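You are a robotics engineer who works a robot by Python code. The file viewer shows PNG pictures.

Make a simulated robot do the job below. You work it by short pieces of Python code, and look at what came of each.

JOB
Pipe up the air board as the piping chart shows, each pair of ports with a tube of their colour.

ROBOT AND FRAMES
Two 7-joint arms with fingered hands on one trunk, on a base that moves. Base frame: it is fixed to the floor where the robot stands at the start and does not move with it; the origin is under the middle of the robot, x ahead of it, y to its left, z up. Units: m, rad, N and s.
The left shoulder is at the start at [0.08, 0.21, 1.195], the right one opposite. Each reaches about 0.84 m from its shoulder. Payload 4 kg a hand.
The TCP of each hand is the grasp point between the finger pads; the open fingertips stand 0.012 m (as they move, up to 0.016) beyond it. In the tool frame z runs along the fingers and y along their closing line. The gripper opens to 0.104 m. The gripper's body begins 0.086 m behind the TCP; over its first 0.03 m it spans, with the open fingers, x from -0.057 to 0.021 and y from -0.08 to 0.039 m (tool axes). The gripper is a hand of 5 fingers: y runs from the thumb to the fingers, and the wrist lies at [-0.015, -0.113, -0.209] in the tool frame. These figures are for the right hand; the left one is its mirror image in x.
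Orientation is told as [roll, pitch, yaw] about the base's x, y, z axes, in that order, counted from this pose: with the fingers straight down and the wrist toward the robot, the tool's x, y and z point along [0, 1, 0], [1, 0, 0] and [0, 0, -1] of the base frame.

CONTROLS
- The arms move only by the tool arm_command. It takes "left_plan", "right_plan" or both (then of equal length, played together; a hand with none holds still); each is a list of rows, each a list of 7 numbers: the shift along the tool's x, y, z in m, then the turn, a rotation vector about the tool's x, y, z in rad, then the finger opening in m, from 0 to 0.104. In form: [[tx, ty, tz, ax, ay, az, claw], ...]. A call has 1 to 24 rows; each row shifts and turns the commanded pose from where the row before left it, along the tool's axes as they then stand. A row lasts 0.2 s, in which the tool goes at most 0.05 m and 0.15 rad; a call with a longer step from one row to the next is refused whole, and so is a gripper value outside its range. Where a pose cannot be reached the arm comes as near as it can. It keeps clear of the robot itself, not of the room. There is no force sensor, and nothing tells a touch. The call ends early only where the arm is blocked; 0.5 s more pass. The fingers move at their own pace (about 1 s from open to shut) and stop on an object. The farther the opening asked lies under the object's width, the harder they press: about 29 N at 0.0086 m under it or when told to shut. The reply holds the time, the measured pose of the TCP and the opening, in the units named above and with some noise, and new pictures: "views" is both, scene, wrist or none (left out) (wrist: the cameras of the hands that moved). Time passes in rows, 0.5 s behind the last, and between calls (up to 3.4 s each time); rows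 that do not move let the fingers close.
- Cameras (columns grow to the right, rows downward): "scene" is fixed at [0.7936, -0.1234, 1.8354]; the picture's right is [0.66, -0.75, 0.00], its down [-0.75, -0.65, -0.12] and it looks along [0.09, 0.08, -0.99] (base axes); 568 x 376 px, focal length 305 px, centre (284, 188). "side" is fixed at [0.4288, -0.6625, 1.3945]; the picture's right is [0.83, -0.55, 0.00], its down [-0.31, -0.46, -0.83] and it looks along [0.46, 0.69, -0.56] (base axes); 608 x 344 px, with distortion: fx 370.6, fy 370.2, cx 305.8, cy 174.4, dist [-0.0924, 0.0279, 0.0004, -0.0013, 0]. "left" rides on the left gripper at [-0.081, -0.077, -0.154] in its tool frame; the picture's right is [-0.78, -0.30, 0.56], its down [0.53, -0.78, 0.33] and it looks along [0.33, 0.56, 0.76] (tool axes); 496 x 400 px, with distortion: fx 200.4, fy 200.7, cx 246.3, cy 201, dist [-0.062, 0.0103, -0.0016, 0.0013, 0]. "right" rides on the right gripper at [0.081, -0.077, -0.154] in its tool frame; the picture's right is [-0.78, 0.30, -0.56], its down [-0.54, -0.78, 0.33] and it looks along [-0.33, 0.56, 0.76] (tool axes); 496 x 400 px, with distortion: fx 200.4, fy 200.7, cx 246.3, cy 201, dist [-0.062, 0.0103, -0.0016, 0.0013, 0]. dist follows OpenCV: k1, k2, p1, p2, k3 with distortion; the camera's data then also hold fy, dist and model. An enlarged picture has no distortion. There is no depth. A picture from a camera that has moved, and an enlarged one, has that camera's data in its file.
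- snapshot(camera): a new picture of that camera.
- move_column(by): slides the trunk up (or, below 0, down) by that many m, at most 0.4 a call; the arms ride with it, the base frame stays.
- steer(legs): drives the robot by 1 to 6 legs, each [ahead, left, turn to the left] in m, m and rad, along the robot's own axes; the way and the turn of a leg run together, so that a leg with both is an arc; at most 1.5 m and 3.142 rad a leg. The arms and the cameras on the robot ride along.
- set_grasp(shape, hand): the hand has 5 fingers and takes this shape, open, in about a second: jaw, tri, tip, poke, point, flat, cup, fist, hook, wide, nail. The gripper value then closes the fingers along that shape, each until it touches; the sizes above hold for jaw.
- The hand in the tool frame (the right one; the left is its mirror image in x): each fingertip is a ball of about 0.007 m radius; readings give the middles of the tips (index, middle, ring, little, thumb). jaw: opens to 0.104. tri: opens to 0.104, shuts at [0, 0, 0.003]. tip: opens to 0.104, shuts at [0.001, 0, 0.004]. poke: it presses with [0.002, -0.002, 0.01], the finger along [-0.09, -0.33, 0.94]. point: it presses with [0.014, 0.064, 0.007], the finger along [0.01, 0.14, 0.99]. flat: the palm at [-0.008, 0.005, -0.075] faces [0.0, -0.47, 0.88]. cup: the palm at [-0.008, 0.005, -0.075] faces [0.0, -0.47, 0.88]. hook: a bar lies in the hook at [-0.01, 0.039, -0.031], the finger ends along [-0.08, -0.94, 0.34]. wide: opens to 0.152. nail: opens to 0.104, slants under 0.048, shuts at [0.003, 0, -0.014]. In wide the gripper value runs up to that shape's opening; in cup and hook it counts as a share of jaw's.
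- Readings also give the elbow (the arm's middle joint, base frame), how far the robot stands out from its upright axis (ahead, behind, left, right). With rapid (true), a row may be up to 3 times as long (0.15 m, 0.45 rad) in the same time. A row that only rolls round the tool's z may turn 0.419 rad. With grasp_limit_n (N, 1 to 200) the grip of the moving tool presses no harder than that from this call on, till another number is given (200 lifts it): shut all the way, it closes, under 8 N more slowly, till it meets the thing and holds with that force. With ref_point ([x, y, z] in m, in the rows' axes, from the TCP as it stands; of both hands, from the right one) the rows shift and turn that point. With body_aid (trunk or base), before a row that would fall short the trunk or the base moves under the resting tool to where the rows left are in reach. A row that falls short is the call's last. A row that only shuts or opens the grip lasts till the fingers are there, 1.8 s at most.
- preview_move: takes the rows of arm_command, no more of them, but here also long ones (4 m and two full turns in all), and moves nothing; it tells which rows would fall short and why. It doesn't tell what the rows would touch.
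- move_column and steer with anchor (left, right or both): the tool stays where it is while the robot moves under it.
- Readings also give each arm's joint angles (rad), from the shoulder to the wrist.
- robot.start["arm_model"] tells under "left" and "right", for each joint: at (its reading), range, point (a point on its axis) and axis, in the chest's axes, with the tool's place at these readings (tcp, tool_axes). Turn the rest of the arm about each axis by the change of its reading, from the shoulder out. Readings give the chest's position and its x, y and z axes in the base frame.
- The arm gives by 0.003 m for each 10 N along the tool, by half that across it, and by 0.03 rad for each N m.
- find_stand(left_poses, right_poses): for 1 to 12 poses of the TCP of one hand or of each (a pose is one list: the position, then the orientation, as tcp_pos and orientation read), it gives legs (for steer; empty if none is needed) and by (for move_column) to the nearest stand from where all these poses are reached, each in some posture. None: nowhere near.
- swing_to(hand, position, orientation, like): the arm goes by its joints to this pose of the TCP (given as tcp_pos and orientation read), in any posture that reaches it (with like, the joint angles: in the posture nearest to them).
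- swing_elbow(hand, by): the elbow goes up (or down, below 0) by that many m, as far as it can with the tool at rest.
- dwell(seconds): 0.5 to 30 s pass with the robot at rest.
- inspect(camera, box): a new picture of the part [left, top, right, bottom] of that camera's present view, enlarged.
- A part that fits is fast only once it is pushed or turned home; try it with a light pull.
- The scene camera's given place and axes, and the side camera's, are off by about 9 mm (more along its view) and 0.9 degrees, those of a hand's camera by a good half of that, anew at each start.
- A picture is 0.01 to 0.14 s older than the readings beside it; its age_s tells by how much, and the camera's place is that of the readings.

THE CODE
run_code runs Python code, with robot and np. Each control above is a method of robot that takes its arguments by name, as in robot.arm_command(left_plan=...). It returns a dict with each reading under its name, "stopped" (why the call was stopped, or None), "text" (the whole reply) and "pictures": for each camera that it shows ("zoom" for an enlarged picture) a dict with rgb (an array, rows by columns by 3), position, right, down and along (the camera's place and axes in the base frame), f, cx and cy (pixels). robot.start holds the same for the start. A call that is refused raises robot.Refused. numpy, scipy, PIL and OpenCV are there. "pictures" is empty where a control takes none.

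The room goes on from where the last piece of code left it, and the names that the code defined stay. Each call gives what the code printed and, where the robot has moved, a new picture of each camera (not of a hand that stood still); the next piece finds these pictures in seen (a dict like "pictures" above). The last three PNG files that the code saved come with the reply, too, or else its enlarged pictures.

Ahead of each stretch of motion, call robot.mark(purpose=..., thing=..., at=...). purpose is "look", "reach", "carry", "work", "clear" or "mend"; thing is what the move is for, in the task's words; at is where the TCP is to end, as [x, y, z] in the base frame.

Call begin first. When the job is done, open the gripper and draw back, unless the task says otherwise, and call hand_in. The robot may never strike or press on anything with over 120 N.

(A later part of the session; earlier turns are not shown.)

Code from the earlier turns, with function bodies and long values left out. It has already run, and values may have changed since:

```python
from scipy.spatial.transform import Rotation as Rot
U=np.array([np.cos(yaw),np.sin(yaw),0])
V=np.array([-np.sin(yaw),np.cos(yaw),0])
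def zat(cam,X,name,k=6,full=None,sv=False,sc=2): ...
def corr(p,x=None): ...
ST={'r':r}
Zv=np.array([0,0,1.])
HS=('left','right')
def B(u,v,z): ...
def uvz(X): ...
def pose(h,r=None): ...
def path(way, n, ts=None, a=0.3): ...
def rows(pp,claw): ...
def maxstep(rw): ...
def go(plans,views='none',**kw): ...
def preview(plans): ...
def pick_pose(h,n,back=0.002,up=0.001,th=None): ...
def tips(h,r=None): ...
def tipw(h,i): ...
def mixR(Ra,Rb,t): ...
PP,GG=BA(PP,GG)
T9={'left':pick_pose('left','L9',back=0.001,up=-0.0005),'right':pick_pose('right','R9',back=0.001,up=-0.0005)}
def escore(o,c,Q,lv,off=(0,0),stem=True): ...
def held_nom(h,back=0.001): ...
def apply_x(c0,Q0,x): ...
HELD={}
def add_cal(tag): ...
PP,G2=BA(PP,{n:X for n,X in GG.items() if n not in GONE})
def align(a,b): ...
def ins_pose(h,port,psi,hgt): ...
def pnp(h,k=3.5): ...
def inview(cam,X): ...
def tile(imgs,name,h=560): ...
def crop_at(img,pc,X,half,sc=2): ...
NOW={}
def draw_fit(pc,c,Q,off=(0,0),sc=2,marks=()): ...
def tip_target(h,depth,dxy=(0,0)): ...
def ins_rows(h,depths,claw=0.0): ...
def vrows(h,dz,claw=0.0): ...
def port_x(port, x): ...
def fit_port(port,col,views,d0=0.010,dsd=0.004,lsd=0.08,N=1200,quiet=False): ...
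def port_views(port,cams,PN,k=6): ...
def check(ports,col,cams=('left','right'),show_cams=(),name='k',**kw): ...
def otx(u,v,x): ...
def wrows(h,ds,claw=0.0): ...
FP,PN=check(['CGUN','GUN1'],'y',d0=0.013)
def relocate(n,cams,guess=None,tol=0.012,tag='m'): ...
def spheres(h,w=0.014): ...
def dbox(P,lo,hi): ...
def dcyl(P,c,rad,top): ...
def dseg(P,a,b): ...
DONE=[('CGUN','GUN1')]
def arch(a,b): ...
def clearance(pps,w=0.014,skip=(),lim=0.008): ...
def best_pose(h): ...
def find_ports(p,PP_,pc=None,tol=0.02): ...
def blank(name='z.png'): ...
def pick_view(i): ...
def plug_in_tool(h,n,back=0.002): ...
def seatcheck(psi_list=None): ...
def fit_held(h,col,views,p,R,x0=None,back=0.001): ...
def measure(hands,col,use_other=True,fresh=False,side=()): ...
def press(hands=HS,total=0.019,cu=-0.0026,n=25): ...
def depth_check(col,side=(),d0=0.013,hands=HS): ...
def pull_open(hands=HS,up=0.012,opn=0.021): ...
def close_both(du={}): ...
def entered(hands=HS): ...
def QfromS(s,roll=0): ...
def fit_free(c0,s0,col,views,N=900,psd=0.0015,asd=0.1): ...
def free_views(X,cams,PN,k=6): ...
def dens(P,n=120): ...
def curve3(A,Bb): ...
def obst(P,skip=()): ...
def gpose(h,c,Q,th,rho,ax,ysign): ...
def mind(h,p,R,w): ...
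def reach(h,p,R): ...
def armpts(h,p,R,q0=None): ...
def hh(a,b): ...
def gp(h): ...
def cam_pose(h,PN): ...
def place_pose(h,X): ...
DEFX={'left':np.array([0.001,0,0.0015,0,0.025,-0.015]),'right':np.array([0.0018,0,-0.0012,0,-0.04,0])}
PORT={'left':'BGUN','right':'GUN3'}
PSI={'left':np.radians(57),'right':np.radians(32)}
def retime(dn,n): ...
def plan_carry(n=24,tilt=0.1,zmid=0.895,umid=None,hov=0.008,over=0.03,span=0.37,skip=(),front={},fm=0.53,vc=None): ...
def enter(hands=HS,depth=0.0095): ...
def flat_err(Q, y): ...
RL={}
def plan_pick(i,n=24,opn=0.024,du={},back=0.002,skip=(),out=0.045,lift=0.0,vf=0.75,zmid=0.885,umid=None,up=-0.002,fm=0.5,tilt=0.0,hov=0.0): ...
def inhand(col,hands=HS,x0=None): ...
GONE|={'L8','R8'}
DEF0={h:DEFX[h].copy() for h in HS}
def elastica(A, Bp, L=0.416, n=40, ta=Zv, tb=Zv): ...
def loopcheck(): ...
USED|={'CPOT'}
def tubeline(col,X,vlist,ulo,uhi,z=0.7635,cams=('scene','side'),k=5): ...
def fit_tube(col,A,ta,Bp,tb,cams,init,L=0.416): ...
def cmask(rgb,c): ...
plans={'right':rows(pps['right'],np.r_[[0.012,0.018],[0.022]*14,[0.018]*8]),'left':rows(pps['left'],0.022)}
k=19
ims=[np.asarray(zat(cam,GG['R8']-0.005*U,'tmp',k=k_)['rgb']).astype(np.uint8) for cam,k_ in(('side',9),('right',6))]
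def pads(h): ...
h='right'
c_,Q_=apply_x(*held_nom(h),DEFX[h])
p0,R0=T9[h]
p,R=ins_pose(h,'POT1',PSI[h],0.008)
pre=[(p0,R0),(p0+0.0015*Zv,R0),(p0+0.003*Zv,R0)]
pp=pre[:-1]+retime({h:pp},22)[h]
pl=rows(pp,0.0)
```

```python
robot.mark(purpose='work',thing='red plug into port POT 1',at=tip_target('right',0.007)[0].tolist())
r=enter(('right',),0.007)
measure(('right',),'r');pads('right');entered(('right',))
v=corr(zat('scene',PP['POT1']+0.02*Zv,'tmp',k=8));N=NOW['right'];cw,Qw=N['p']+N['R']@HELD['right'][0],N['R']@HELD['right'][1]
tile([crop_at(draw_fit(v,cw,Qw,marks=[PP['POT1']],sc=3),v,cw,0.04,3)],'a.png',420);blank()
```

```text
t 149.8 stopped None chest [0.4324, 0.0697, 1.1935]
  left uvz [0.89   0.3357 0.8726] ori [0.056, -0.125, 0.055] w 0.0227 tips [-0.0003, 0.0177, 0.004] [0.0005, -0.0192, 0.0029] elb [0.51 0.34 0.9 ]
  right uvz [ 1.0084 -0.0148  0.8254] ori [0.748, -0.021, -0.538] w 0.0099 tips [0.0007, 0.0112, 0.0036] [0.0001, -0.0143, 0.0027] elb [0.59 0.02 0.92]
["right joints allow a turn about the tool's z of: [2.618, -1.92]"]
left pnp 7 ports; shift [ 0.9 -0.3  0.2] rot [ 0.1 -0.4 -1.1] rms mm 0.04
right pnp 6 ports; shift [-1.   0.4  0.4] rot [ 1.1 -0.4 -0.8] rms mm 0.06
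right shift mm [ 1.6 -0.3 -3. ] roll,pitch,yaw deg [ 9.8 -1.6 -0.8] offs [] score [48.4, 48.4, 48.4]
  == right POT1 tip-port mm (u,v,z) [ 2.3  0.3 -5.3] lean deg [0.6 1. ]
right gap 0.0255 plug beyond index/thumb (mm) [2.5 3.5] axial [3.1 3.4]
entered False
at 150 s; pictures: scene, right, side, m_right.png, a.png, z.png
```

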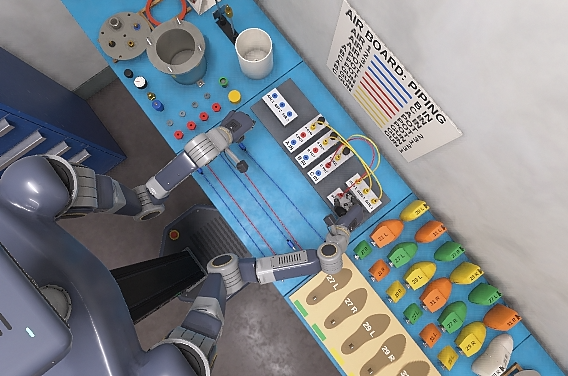

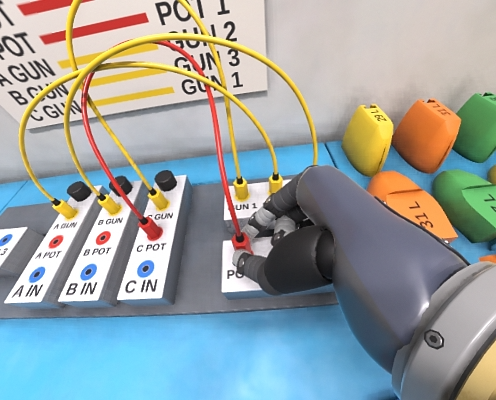

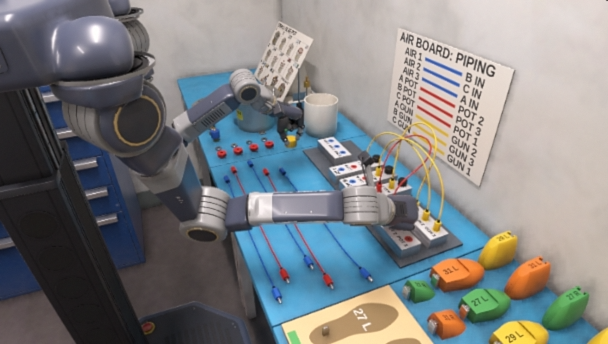

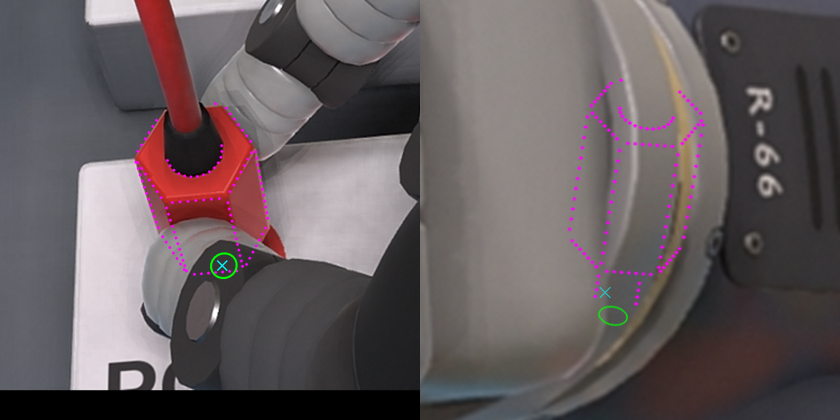

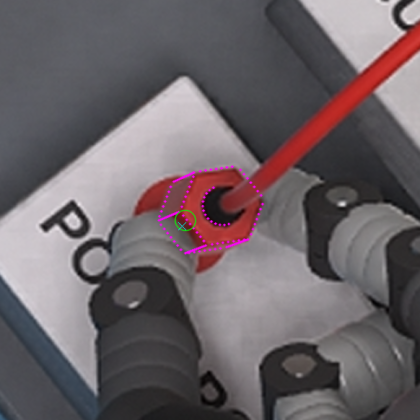

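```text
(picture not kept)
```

```python
PN={'right':pnp('right')}
vs=free_views(cw,['right','scene'],PN);c1,Q1=fit_free(cw,Qw[:,0],'r',vs,psd=0.0015,asd=0.04)
print('tip-port',(uvz(c1+0.026*Q1[:,0]-PP['POT1'])*1e3).round(1))
c2,Q2,x2=fit_port('POT1','r',vs,d0=0.004,dsd=0.002,lsd=0.05,N=700)
tile([crop_at(draw_fit(v,c2,Q2,marks=[PP['POT1']],sc=3),v,c2,0.03,3) for v in vs],'a.png',520);blank('b.png');blank()
```

```text
right pnp 6 ports; shift [-1.   0.4  0.4] rot [ 1.1 -0.4 -0.9] rms mm 0.07
centre [ 1.0105 -0.0077  0.8208] stem dir [ 0.0314  0.0339 -0.9989] tip [ 1.0113 -0.0068  0.7949] roll -1 score [106, 106] offs [ 0.1 -0.1 -0.1  0.2]
tip-port [ 3.   1.  -5.5]
  ## POT1 off mm [0.5 0.1] depth 4.9 lean [-1.6  1.1] roll 30 offs [-0.1 -0.1  0.1 -0.1] score [101, 99] alt depth 3.6
at 150 s; pictures: a.png, b.png, z.png
```

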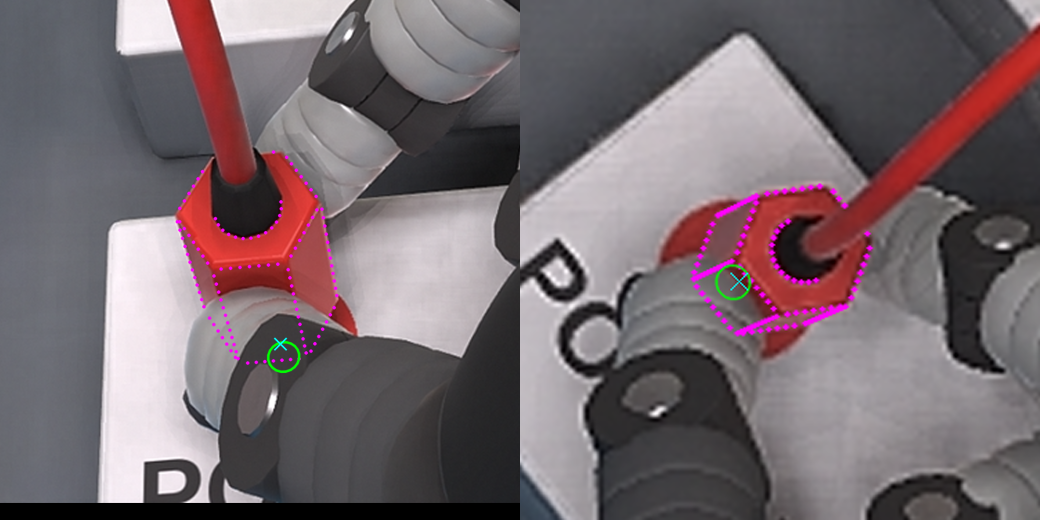

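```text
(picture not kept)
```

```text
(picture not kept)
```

```python
h='right';pc_,Rc_=cam_pose(h,PN)
def regrip_pose(h,c,Q,R0,ax=-0.003,maxturn=25,dl=0.0004):
    # pose centred on plug (c,Q), closing line turned to the nearest flats
    s=Q[:,0];R=align(R0@held_nom(h)[1][:,0],s)@R0;y=R[:,1];a=np.degrees(np.arctan2(y@Q[:,2],y@Q[:,1]));e=(a%60)-30
    R=Rot.from_rotvec(-s*np.radians(np.clip(e,-maxturn,maxturn))).as_matrix()@R;sg=1 if h=='left' else -1
    print(h,'off flats by',round(e,1),'new psi',round(sg*np.degrees(np.arctan2(*uvz(R[:,1])[1::-1])),1))
    return c+ax*s+sg*dl*np.cross(s,R[:,1])-R@np.array([0,-0.0007,0.0036]),R
Qu=align(Q2[:,0],-Zv)@Q2;cu_=PP['POT1']+0.021*Zv
p,R=regrip_pose(h,cu_,Qu,Rc_,maxturn=18);print(uvz(p-pc_),mind(h,p,R,0.02),reach(h,p,R))
pp=path([(pc_,Rc_),(p,R)],3,a=0.3);pl=[[0,0,0,0,0,0,0.019]]+rows(pp,0.019);print(maxstep(pl))
robot.mark(purpose='mend',thing='re-centre the grip on the red plug in port POT 1',at=p.tolist())
r=go({h:pl})
PN={'right':pnp('right')};vs=free_views(cu_,['right','scene'],PN);c2,Q2,x2=fit_port('POT1','r',vs,d0=0.0045,dsd=0.0015,lsd=0.12,N=1200)
tile([crop_at(draw_fit(v,c2,Q2,marks=[PP['POT1']],sc=3),v,c2,0.03,3) for v in vs],'a.png',520);blank('b.png');blank()
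```

```text
right off flats by 20.2 new psi 1.8
[-0.0006  0.0039  0.0009] ((0.016, 'blkPOT', 'tt'), (0.0419, 'tube0', 'mpp')) (0.0001, 0.69)
(np.float64(0.0016989362453381685), np.float64(0.1329743812138184))
t 151.7 stopped None chest [0.4317, 0.0681, 1.1939]
  left uvz [0.89   0.3356 0.8727] ori [0.056, -0.125, 0.055] w 0.0227 tips [-0.0003, 0.0177, 0.004] [0.0005, -0.0192, 0.0029] elb [0.51 0.34 0.9 ]
  right uvz [ 1.0083 -0.0105  0.8272] ori [0.696, -0.007, -0.222] w 0.0175 tips [-0.0004, 0.0169, 0.0053] [-0.0001, -0.0169, 0.0028] elb [0.63 0.01 0.94]
["right joints allow a turn about the tool's z of: [2.269, -1.222]"]
right pnp 8 ports; shift [-0.5 -0.1 -0.3] rot [ 0.1 -0.3  0.2] rms mm 0.05
  ## POT1 off mm [0.9 0.3] depth 4.0 lean [-4.4  4.1] roll 30 offs [ 0.1  0.2  0.2 -0.4] score [130, 128] alt depth 4.5
at 152 s; pictures: scene, right, side, a.png, b.png, z.png
```

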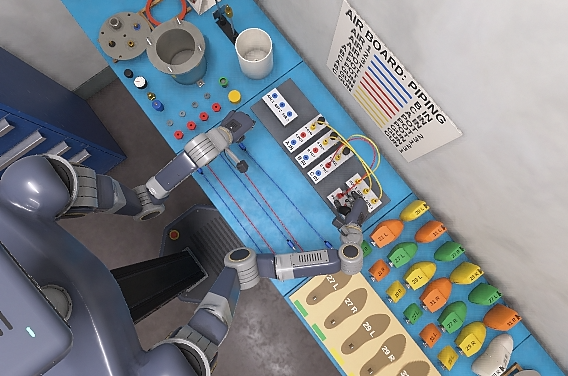

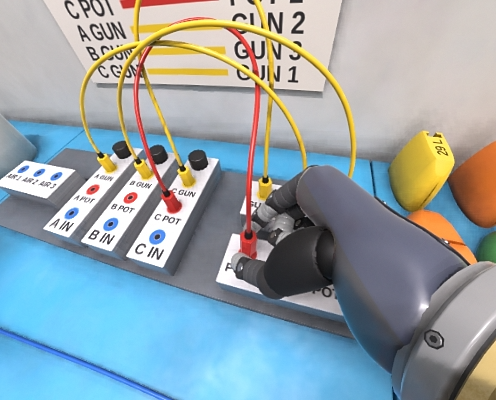

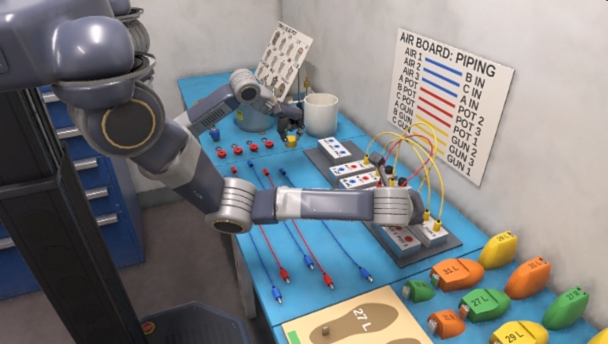

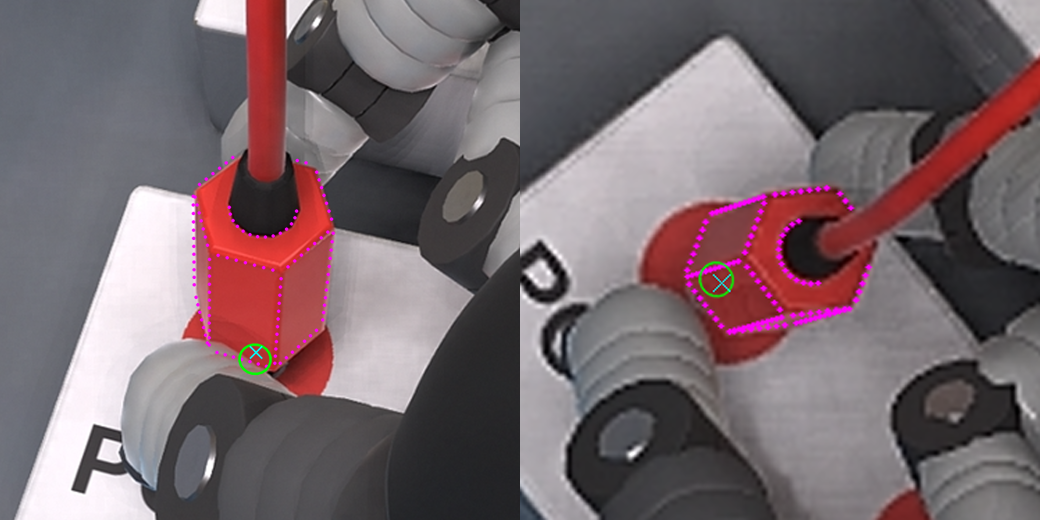

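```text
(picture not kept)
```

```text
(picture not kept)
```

```python
h='right';pc_,Rc_=cam_pose(h,PN);d=(c2-pc_)@Rc_-np.array([0,0,0.004]);print('plug in pinch axial,y,third',(d@held_nom(h)[1]*1e3).round(1))
t3=held_nom(h)[1][:,2];s_=held_nom(h)[1][:,0]
mv=(d@t3-0.0003)*t3+(d@s_-0.003)*s_+np.array([0,0.5*d[1],0]);print(mv)
r=go({h:[[*map(float,mv),0,0,0,0.019],[0,0,0,0,0,0,0.0],[0,0,0,0,0,0,0.0]]},grasp_limit_n=8)
def measure1(h,col,cams=('scene',),fresh=True):
    # own camera plus the named other cameras
    PN={k:pnp(k) for k in HS if k==h or k in cams};p,R=cam_pose(h,PN);X=p+R@held_nom(h)[0]
    views=free_views(X,[h]+list(cams),PN);c_,Q_,xx=fit_held(h,col,views,p,R,x0=None if fresh else HELD[h][2]);HELD[h]=(c_,Q_,xx[:6])
    cw,Qw=p+R@c_,R@Q_;tip=cw+Qw[:,0]*0.026;NOW[h]=dict(p=p,R=R,tip=tip,s=Qw[:,0],views=views)
    print('  ==',h,PORT[h],'tip-port mm (u,v,z)',(uvz(tip-PP[PORT[h]])*1e3).round(1),'lean deg',np.degrees(uvz(Qw[:,0])[:2]).round(1));pads(h)
    tile([crop_at(draw_fit(v,cw,Qw,marks=[PP[PORT[h]]],sc=3),v,cw-0.006*Zv,0.03,3) for v in views],'m_'+h+'.png',420);blank()
measure1('right','r')
```

```text
plug in pinch axial,y,third [2.  2.3 2.3]
[-0.0009  0.0012 -0.0021]
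t 153.2 stopped None chest [0.4318, 0.068, 1.1939]
  left uvz [0.8902 0.3356 0.8726] ori [0.056, -0.125, 0.055] w 0.0227 tips [-0.0003, 0.0177, 0.004] [0.0005, -0.0192, 0.0029] elb [0.51 0.34 0.9 ]
  right uvz [ 1.01   -0.011   0.8267] ori [0.696, -0.006, -0.225] w 0.0112 tips [0.0014, 0.0103, 0.0042] [-0.0002, -0.0138, 0.0028] elb [0.64 0.01 0.94]
["right joints allow a turn about the tool's z of: [2.269, -1.222]"]
right pnp 8 ports; shift [-0.4 -1.1 -0.1] rot [ 0.9 -0.4  0. ] rms mm 0.04
right shift mm [1.9 0.1 1.5] roll,pitch,yaw deg [28.1  3.2  1.3] offs [0.  0.1] score [94.5, 92.6, 92.0]
  == right POT1 tip-port mm (u,v,z) [ 1.4 -0.5 -5. ] lean deg [1.6 3.1]
right gap 0.0242 plug beyond index/thumb (mm) [-2.9 -0.8] axial [3.5 3.5]
at 153 s; pictures: scene, right, side, m_right.png, z.png
```

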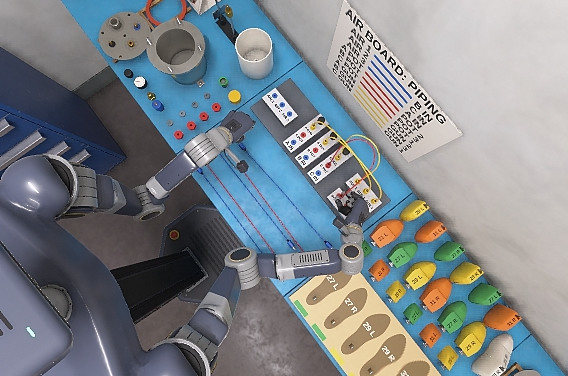

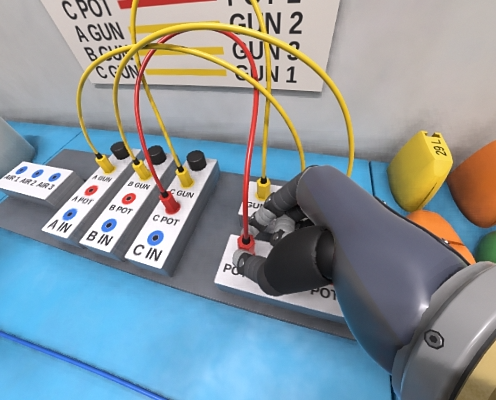

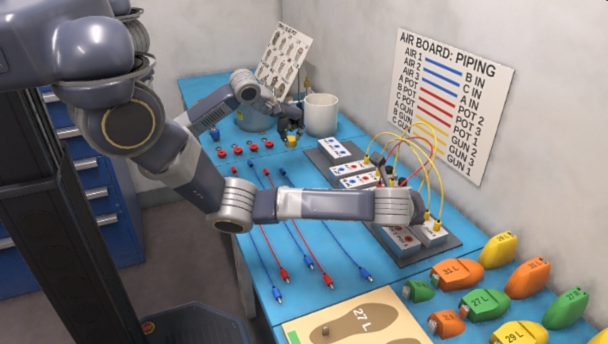

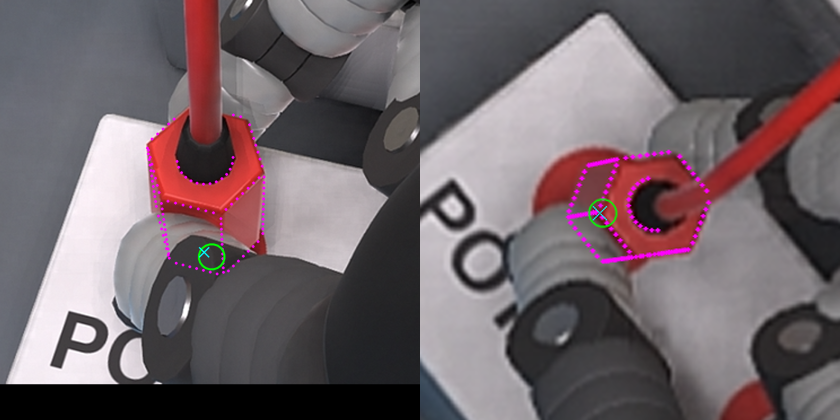

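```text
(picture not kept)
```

```python
robot.mark(purpose='work',thing='press red plug home in port POT 1',at=(pose('right')[0]-0.009*Zv).tolist())
NOW['right']['s']=NOW['right']['s']-0.035*U
r=press(('right',),total=0.019,cu=-0.0026,n=25)
def depth1(h,col,cams=('scene',),d0=0.013):
    PN={k:pnp(k) for k in HS if k==h or k in cams};vs=port_views(PORT[h],[h]+list(cams),PN);c_,Q_,x=fit_port(PORT[h],col,vs,d0=d0,dsd=0.002,lsd=0.04,N=700);FP[PORT[h]]=(c_,Q_,x)
    tile([crop_at(draw_fit(v,c_,Q_,marks=[PP[PORT[h]]],sc=3),v,c_,0.028,3) for v in vs],f'd_{h}.png',420);blank()
depth1('right','r')
```

```text
t 154.8 stopped None chest [0.4317, 0.0681, 1.1946]
  left uvz [0.8899 0.3359 0.8726] ori [0.056, -0.125, 0.055] w 0.0227 tips [-0.0003, 0.0177, 0.004] [0.0005, -0.0192, 0.0029] elb [0.51 0.34 0.9 ]
  right uvz [ 1.0084 -0.0107  0.814 ] ori [0.703, -0.016, -0.229] w 0.0087 tips [0.0011, 0.0111, 0.0048] [0.0005, -0.0116, 0.002] elb [0.63 0.01 0.94]
["right joints allow a turn about the tool's z of: [2.269, -1.222]"]
right pnp 8 ports; shift [-0.1  0.1 -0.1] rot [ 0.  -0.2 -0. ] rms mm 0.05
  ## POT1 off mm [0.8 0.1] depth 14.5 lean [1.  1.3] roll 30 offs [ 0.2 -0.1  0.1 -0. ] score [101, 101] alt depth 14.4
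at 155 s; pictures: scene, right, side, d_right.png, z.png
```

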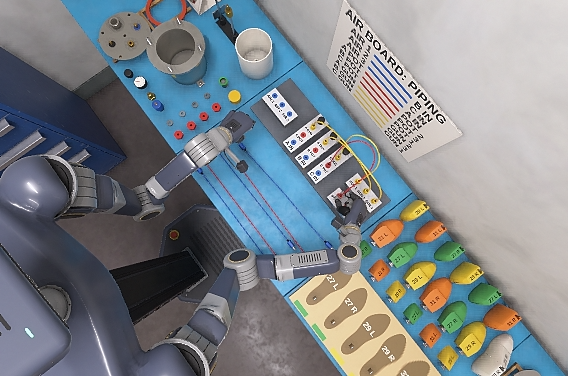

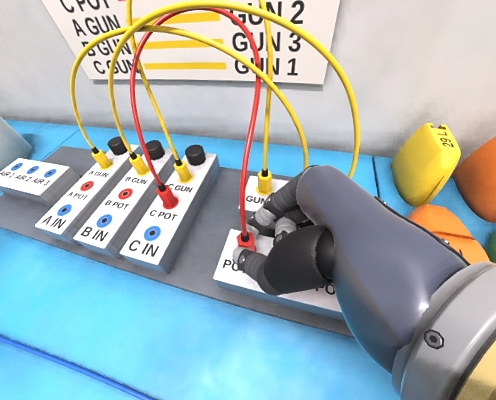

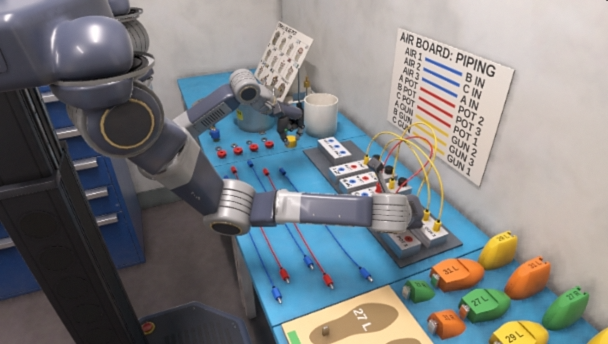

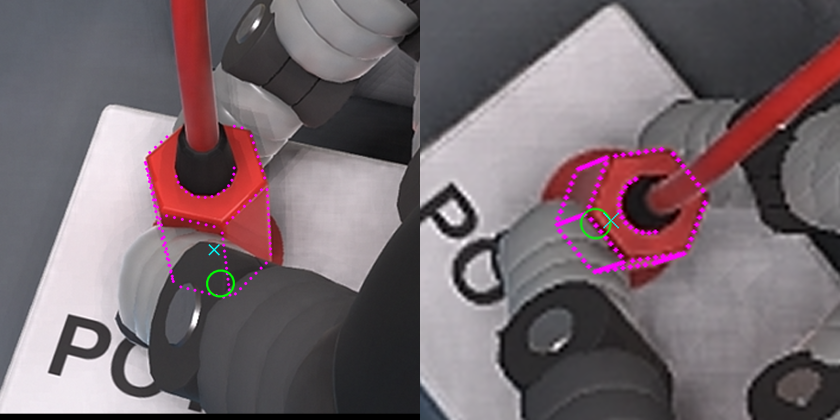

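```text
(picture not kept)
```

```python
robot.mark(purpose='work',thing='light pull on red plug in port POT 1, then let go',at=(pose('right')[0]+0.004*Zv).tolist())
r=pull_open(('right',))
depth1('right','r')
for n in ['L5','R5','L7','R7','L4','R4']:
    o=relocate(n,['scene','side','left'] if n[0]=='L' else ['scene','side'])
    RL[n]=o
print('tube 4 near R5');tubeline('b',B(0.78,-0.03,0.765),[0.0,0.05],0.76,0.80)
print('tube 4 near L5');tubeline('b',B(0.78,0.35,0.765),[0.33,0.35,0.37],0.76,0.80,cams=('scene','side','left'))
blank('b.png');blank()
```

```text
t 156.8 stopped None chest [0.4331, 0.0689, 1.1945]
  left uvz [0.89   0.3356 0.8727] ori [0.056, -0.125, 0.055] w 0.0227 tips [-0.0003, 0.0177, 0.004] [0.0005, -0.0192, 0.0029] elb [0.51 0.34 0.9 ]
  right uvz [ 1.0092 -0.01    0.819 ] ori [0.699, -0.007, -0.224] w 0.021 tips [-0.0006, 0.0178, 0.0042] [0.0, -0.0181, 0.0015] elb [0.63 0.01 0.94]
["right joints allow a turn about the tool's z of: [2.269, -1.222]"]
right pnp 8 ports; shift [ 0.9  0.1 -0.1] rot [-0.7 -0.1 -0.5] rms mm 0.05
  ## POT1 off mm [0.7 0.1] depth 15.4 lean [1.1 1.1] roll 25 offs [-0.1 -0.2  0.  -0. ] score [129, 129] alt depth 14.7
L5 ['left'] moved [-1.1 -0.4  0. ] turn 0.1 inl 0.83
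R5 ['side'] moved [0.6 0.1 0. ] turn -0.3 inl 0.85
L7 ['scene', 'side', 'left'] moved [-0.3 -1.9  0. ] turn -2.1 inl 0.56
R7 ['scene', 'side'] moved [-0.6 -0.4  0. ] turn 2.4 inl 0.79
L4 ['side', 'left'] moved [-0.8 -0.2  0. ] turn 1.3 inl 0.49
R4 ['scene', 'side'] moved [0.2 0.  0. ] turn -1.4 inl 0.71
tube 4 near R5
scene [(0.779, 0.7832), (0.7786, 0.7826)]
side [(0.7804, 0.7848), (0.7782, 0.7826)]
tube 4 near L5
scene [(0.7752, 0.7792), (0.7748, 0.779), None]
side [(0.7748, 0.7792), (0.7748, 0.7792), (0.775, 0.7798)]
left [(0.7742, 0.7784), (0.7738, 0.7782), (0.7732, 0.7782)]
at 157 s; pictures: scene, right, side, d_right.png, b.png, z.png
```

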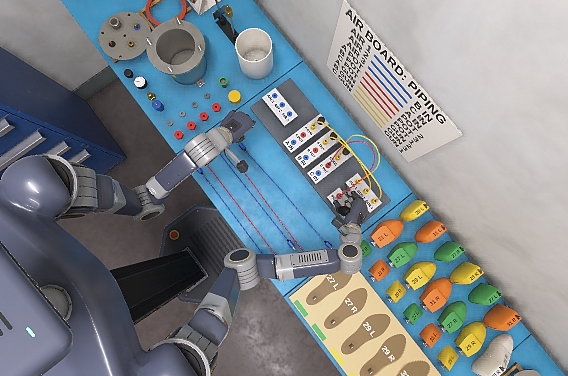

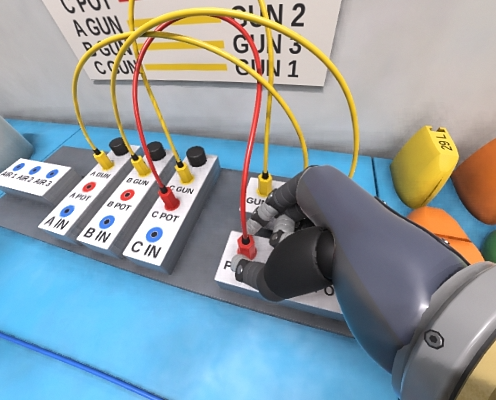

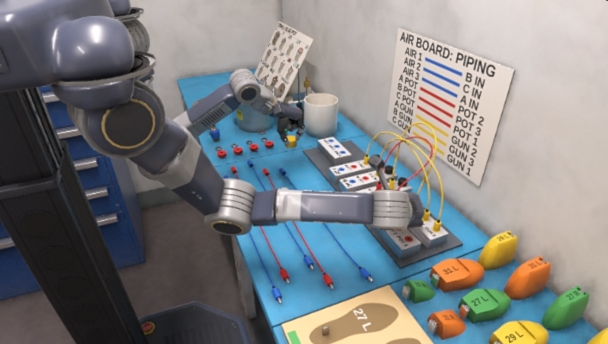

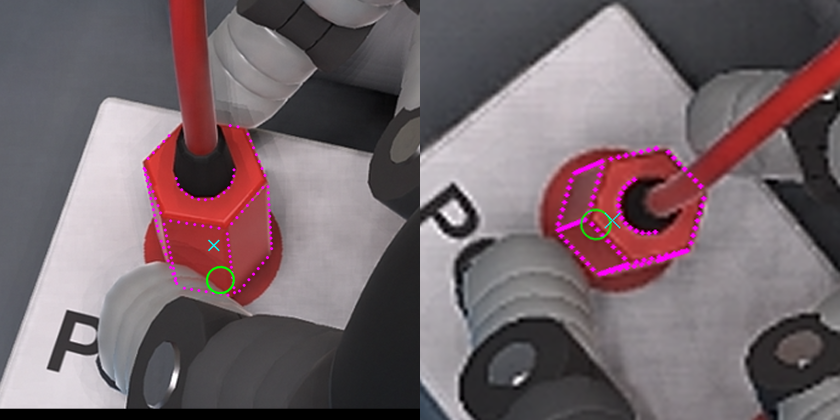

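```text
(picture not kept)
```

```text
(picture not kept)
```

```python
USED|={'POT1'};DONE.append(('CPOT','POT1'))
def plan_pick(i,n=24,opn=0.022,du={},back=0.0025,skip=(),out=0.045,lift=0.0,vf=0.75,zmid=0.885,umid=None,up=-0.002,fm=0.5,tilt=0.0,direct=()):
    pps={};plans={}
    for h in HS:
        nme=h[0].upper()+str(i);p,R=pick_pose(h,nme,back=back,up=up);p=p+du.get(h,0)*U;p0,R0=best_pose(h)
        a=p0-out*R0[:,2]+lift*Zv;ua,up_=uvz(a),uvz(p)
        um=umid[h] if isinstance(umid,dict) else umid
        mid=B(um or 0.5*(ua[0]+up_[0])-0.01,(1-vf)*ua[1]+vf*up_[1],zmid)
        if h in direct: pps[h]=path([(p0,R0),(p+0.04*Zv,R),(p,R)],120,ts=[0,0.85,1],a=0.16)
        else: pps[h]=path([(p0,R0),(a,R0),(mid,Rot.from_rotvec(V*tilt).as_matrix()@mixR(R0,R,fm)),(p+0.04*Zv,R),(p,R)],120,ts=[0,0.13,0.49,0.85,1],a=0.16)
        T9[h]=(p,R)
    pps=retime(pps,n)
    for h in HS: plans[h]=rows(pps[h],np.r_[[0.022]*5,[0.026]*(n-10),[opn]*5]);print(h,np.round(maxstep(plans[h]),3))
    clearance(pps,opn,skip=tuple(skip)+('L%d'%i,'R%d'%i))
    return plans
for h in HS: DEFX[h]=DEF0[h].copy();c_,Q_=apply_x(*held_nom(h),DEFX[h]);HELD[h]=(c_,Q_,DEFX[h])
PORT.update(left='APOT',right='POT2')
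for pl_,pr_ in[(20,0),(30,10),(40,20),(50,30)]:
    PSI.update(left=np.radians(pl_),right=np.radians(pr_));print(pl_,pr_,[reach(h,*ins_pose(h,PORT[h],PSI[h],-0.014)) for h in HS]);seatcheck()
plans=plan_pick(5,n=22,skip=('POT1','CPOT'),direct=('left',));preview(plans);blank()
```

```text
20 0 [(0.0001, 1.17), (0.0, 0.62)]
 clear left {'AGUN': (0.0107, 'it', 2), 'blkAIR': (0.0096, 'lpip', 2), 'blkA': (0.0028, 'tt', 2)}
 clear right {'blkPOT': (0.0038, 'tt', 2)}
 hand-hand 0.263 0
30 10 [(0.0001, 1.24), (0.0, 0.74)]
 clear left {'blkAIR': (0.0098, 'lpip', 2), 'blkA': (0.0028, 'tt', 2)}
 clear right {'blkPOT': (0.0038, 'tt', 2)}
 hand-hand 0.26 0
40 20 [(0.0001, 1.22), (0.0, 0.88)]
 clear left {'blkA': (0.0028, 'tt', 2)}
 clear right {'blkPOT': (0.0038, 'tt', 2)}
 hand-hand 0.239 0
50 30 [(0.0002, 1.2), (0.0001, 1.03)]
 clear left {'blkA': (0.0028, 'tt', 2)}
 clear right {'blkPOT': (0.0038, 'tt', 2)}
 hand-hand 0.207 0
left pnp 7 ports; shift [ 0.9 -0.2  0.2] rot [ 0.1 -0.5 -1. ] rms mm 0.05
right pnp 8 ports; shift [ 0.9  0.1 -0.1] rot [-0.7 -0.1 -0.5] rms mm 0.05
left [0.014 0.084]
right [0.022 0.143]
 clear left {'table': (0.0046, 'idip', 22)}
 clear right {'table': (0.0046, 'idip', 22)}
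 hand-hand 0.041 22
every row is in reach
left fingertips at the last pose, as now bent (base frame): [[0.877, 0.187, 0.765], [0.848, 0.158, 0.805], [0.847, 0.164, 0.822], [0.846, 0.165, 0.835], [0.841, 0.194, 0.766]]
right fingertips at the last pose, as now bent (base frame): [[0.782, -0.256, 0.766], [0.769, -0.214, 0.809], [0.765, -0.219, 0.826], [0.763, -0.222, 0.839], [0.746, -0.246, 0.768]]
at 157 s; pictures: scene, side, z.png
```

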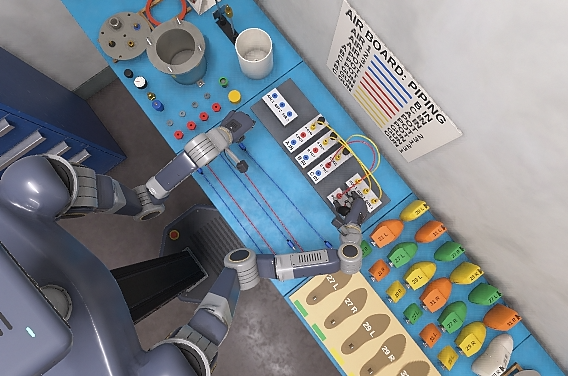

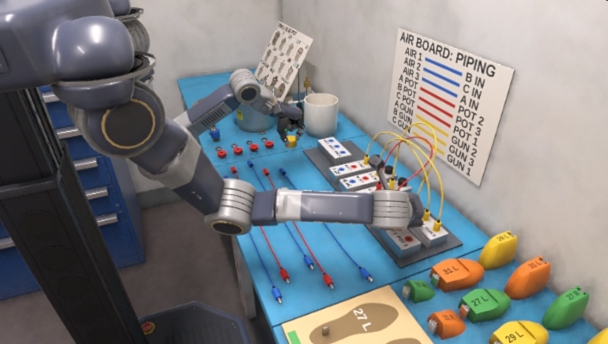

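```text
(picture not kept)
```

```python
robot.mark(purpose='reach',thing='plugs of a red tube (for A POT - POT 2)',at=T9['left'][0].tolist())
r=go(plans,grasp_limit_n=8)
pick_view(5);DD={}
for h in HS: DD[h]=plug_in_tool(h,h[0].upper()+'5');print(h,'cmd',uvz(T9[h][0]))
blank('b.png');blank()
```

```text
t 161.6 stopped None chest [0.4296, 0.0702, 1.1956]
  left uvz [0.8058 0.3488 0.7689] ori [0.878, -0.003, -0.215] w 0.0215 tips [-0.0003, 0.0177, 0.004] [0.0013, -0.0192, 0.0031] elb [0.45 0.39 0.9 ]
  right uvz [ 0.7989 -0.0989  0.7707] ori [-0.872, 0.003, -0.221] w 0.0219 tips [-0.0006, 0.0178, 0.0042] [-0.0005, -0.019, 0.0023] elb [ 0.44 -0.11  0.9 ]
["left joints allow a turn about the tool's z of: [3.491, -2.269]", "right joints allow a turn about the tool's z of: [2.443, -3.316]"]
left tips-plug [[16.4, -2.6, -1.4], [-20.5, -1.4, 0.3]]
right tips-plug [[18.5, -0.9, 0.8], [-18.3, 1.7, 2.1]]
left L5 plug - pinch mm (u,v,z) [ 0.2  2.7 -0.3] cam-based tcp [0.8086 0.3485 0.7685] img shift [ 1.3 -1.6]
left cmd [0.8073 0.3488 0.7678]
right R5 plug - pinch mm (u,v,z) [ 0.8 -2.2  0. ] cam-based tcp [ 0.7987 -0.0973  0.7699] img shift [0.9 0.1]
right cmd [ 0.7986 -0.097   0.7678]
at 162 s; pictures: scene, right, left, side, a.png, b.png, z.png
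```

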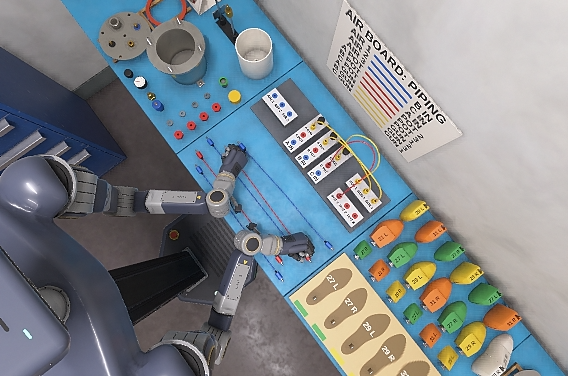

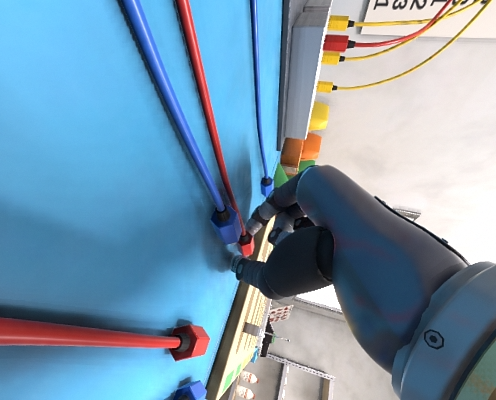

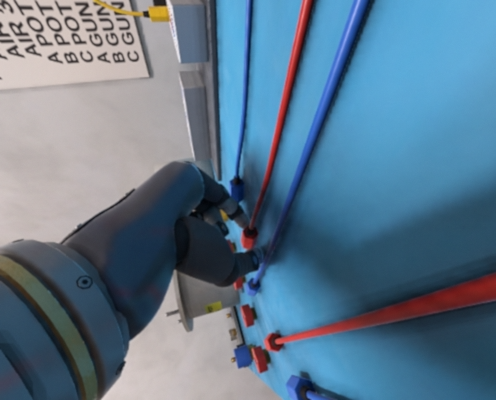

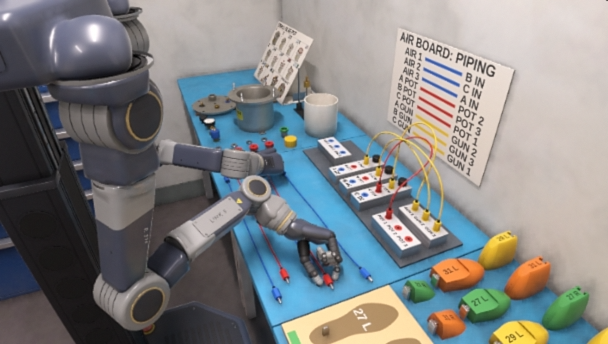

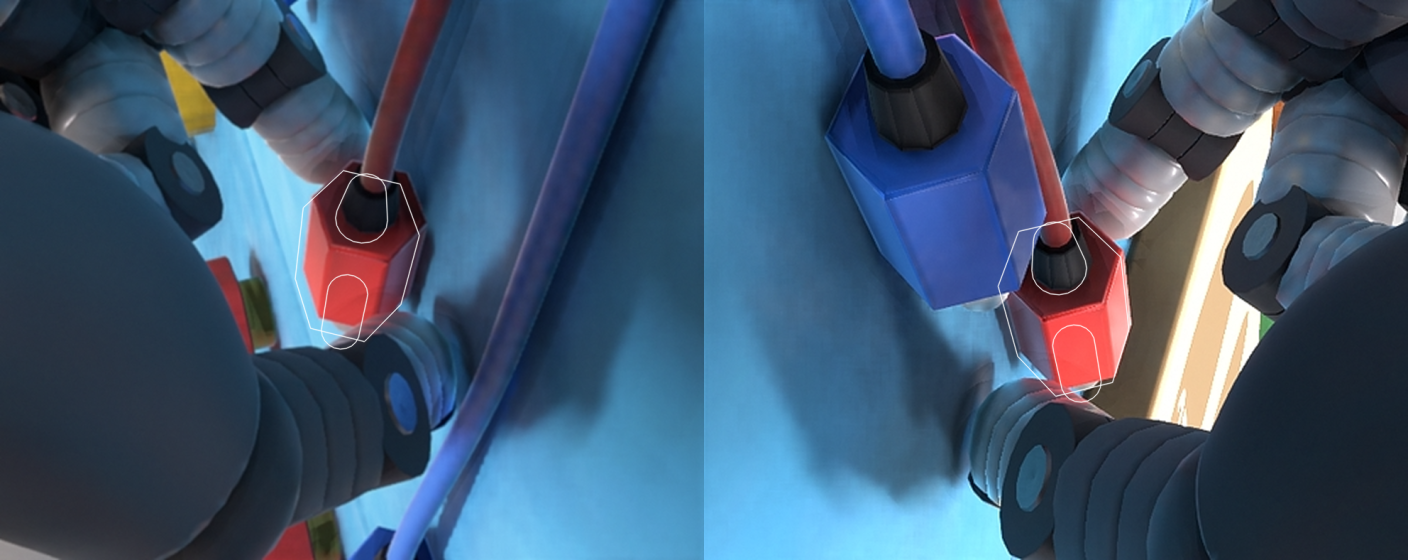

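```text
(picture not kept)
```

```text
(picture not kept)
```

```python
r=close_both({'right':0.0007,'left':0.0003})
inhand('r')
for h in HS: pads(h)
```

```text
t 162.5 stopped None chest [0.4296, 0.0699, 1.1955]
  left uvz [0.8076 0.348  0.7708] ori [0.882, -0.006, -0.216] w 0.0094 tips [-0.0003, 0.0133, 0.0052] [0.0, -0.0136, 0.003] elb [0.46 0.39 0.9 ]
  right uvz [ 0.8003 -0.0991  0.7697] ori [-0.872, -0.002, -0.219] w 0.0101 tips [-0.0002, 0.0148, 0.0046] [-0.0001, -0.0119, 0.0033] elb [ 0.44 -0.11  0.9 ]
["left joints allow a turn about the tool's z of: [3.491, -2.269]", "right joints allow a turn about the tool's z of: [2.443, -3.316]"]
left tip gap 0.027
right tip gap 0.0267
left shift mm [2.2 0.2 0.7] roll,pitch,yaw deg [ 2.6 -0.3 -0.5] offs [] score [40.7, 40.7, 40.7]
right shift mm [0.2 1.9 0.1] roll,pitch,yaw deg [-0.5 -0.2 -0. ] offs [] score [43.0, 43.0, 42.3]
left gap 0.027 plug beyond index/thumb (mm) [-0.5  1.2] axial [2.2 3.7]
right gap 0.0267 plug beyond index/thumb (mm) [-0.5  0.2] axial [0.4 1.4]
at 163 s; pictures: scene, right, left, side, a.png, b.png, z.png
```

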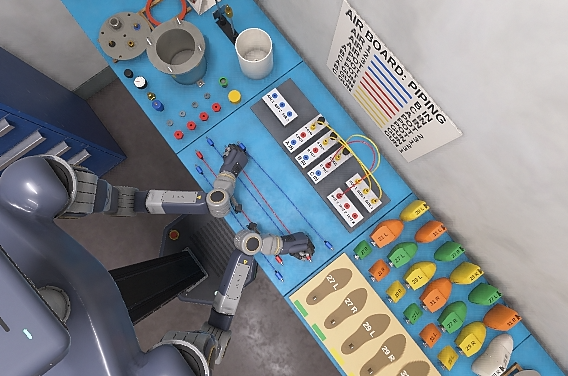

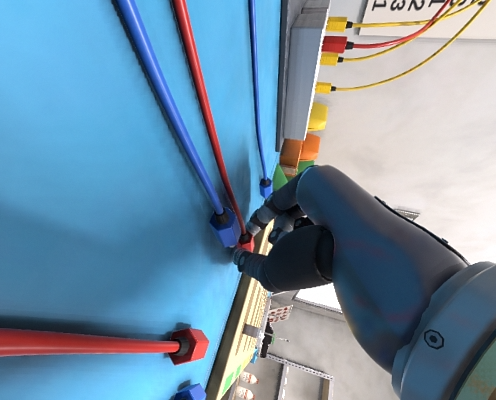

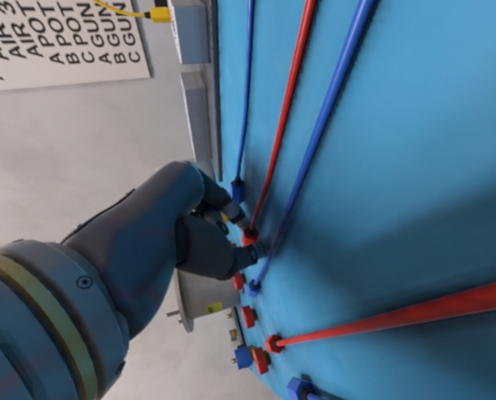

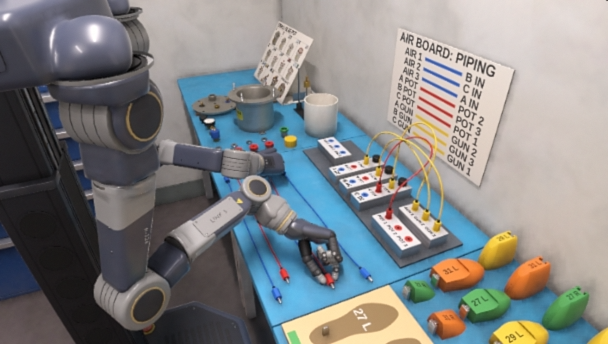

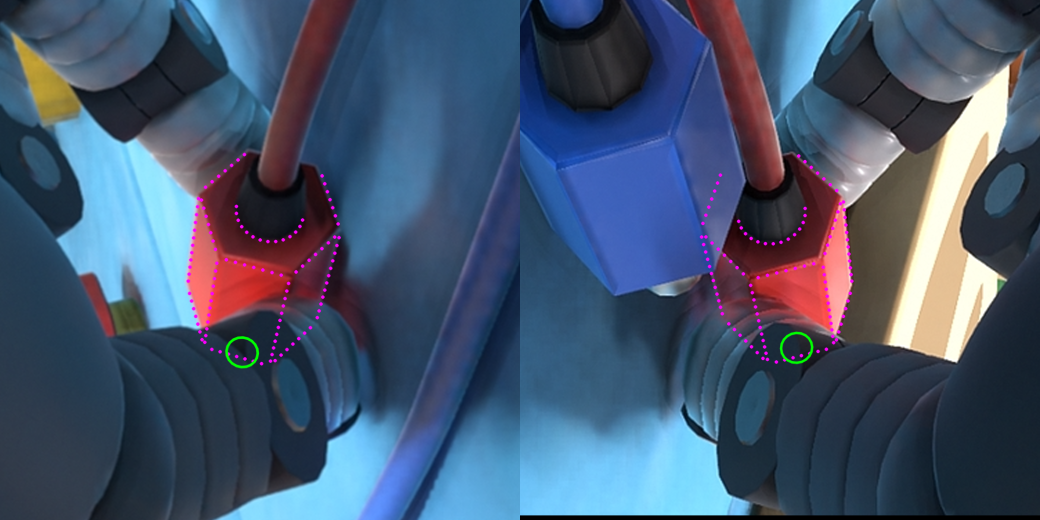

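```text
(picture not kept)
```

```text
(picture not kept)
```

```python
def plan_carry(n=22,tilt=0.1,zmid=0.895,umid=None,hov=0.008,over=0.03,span=0.37,skip=(),front={},fm=0.53,vc=None):
    pps={};E={}
    for h in HS:
        c,Q=apply_x(*held_nom(h),DEFX[h]);HELD[h]=(c,Q,DEFX[h]);E[h]=ins_pose(h,PORT[h],PSI[h],hov)
    v0={h:uvz(T9[h][0])[1] for h in HS};v1={h:uvz(E[h][0])[1] for h in HS}
    s0=v0['left']-v0['right'];s1=v1['left']-v1['right'];sp=min(span,0.5*(s0+s1)+0.03);vc=0.25*(sum(v0.values())+sum(v1.values())) if vc is None else vc
    for h in HS:
        sg=1 if h=='left' else -1;p0,R0=T9[h];p,R=E[h];Rt=Rot.from_rotvec(V*tilt).as_matrix()
        um=umid or 0.55*uvz(p0)[0]+0.45*uvz(p)[0];ov=over[h] if isinstance(over,dict) else over
        pps[h]=path([(p0+0.003*Zv,R0),(p0+0.035*Zv-sg*0.005*V,mixR(R0,R,0.06)),(B(um,vc+sg*sp/2,zmid),Rt@mixR(R0,R,fm)),(p+ov*Zv-front.get(h,0)*U,R),(p,R)],120,ts=[0,0.13,0.5,0.87,1],a=0.15)
    pps=retime(pps,n)
    for h in HS: p0,R0=T9[h];pps[h]=[(p0,R0),(p0+0.0015*Zv,R0)]+pps[h]
    plans={h:rows(pps[h],0.0) for h in HS};print([np.round(maxstep(p),3) for p in plans.values()])
    clearance(pps,0.014,skip=skip);ST['pps']=pps
    return plans
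GONE|={'L5','R5'}
PSI.update(left=np.radians(35),right=np.radians(15))
DEFX['left'][0]=0.002;DEFX['right'][0]=0.0008
plans=plan_carry(tilt=0.03,zmid=0.89,umid=0.915,over=0.03,fm=0.55);pv=preview(plans)
if 'every row is in reach' in pv['text']:
    robot.mark(purpose='carry',thing='red tube to ports A POT and POT 2',at=ST['pps']['left'][-1][0].tolist())
    r=go(plans,grasp_limit_n=8)
    measure(HS,'r',fresh=True,side=('left',))
    for h in HS: pads(h)
```

```text
[array([0.026, 0.139]), array([0.025, 0.133])]
 clear left {'table': (0.0046, 'idip', 0)}
 clear right {'table': (0.0046, 'idip', 0)}
 hand-hand 0.036 6
every row is in reach
left fingertips at the last pose, as now bent (base frame): [[1.082, 0.034, 0.836], [1.049, 0.064, 0.869], [1.039, 0.078, 0.864], [1.033, 0.09, 0.862], [1.056, 0.024, 0.837]]
right fingertips at the last pose, as now bent (base frame): [[0.995, -0.25, 0.836], [0.96, -0.28, 0.869], [0.949, -0.294, 0.864], [0.942, -0.305, 0.862], [0.97, -0.239, 0.837]]
t 167.8 stopped None chest [0.4332, 0.0678, 1.1953]
  left uvz [1.0419 0.2347 0.8391] ori [-0.718, -0.018, 0.418] w 0.0122 tips [0.0002, 0.0132, 0.0039] [-0.0004, -0.013, 0.0012] elb [0.57 0.3  0.91]
  right uvz [ 1.0088 -0.0533  0.8388] ori [0.737, 0.003, -0.454] w 0.0117 tips [0.0013, 0.0129, 0.004] [-0.0001, -0.0119, 0.0033] elb [0.62 0.   0.93]
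["left joints allow a turn about the tool's z of: [2.967, -2.618]", "right joints allow a turn about the tool's z of: [2.443, -1.571]"]
left pnp 4 ports; shift [-1.3 -0.5  0.7] rot [-0.1  0.1 -0.4] rms mm 0.04
right pnp 5 ports; shift [-0.6 -0.8 -0.3] rot [-0.  -0.   0.6] rms mm 0.06
left shift mm [ 0.9 -0.4  1.3] roll,pitch,yaw deg [-10.8   2.8  -1.9] offs [-0.2  0.  -0.  -0.4] score [171.3, 171.2, 169.1]
  == left APOT tip-port mm (u,v,z) [-1.6 -0.6  8.3] lean deg [-1.7  0.9]
right shift mm [ 1.3  1.  -2.5] roll,pitch,yaw deg [14.5 -4.6  1.1] offs [] score [53.7, 53.4, 52.0]
  == right POT2 tip-port mm (u,v,z) [1.4 0.5 8.1] lean deg [ 0.2 -2.5]
left gap 0.0263 plug beyond index/thumb (mm) [1.3 2.6] axial [1.6 4.1]
right gap 0.0248 plug beyond index/thumb (mm) [1.3 2.9] axial [2.9 2.5]
at 168 s; pictures: scene, right, left, side, m_left.png, m_right.png, z.png
```

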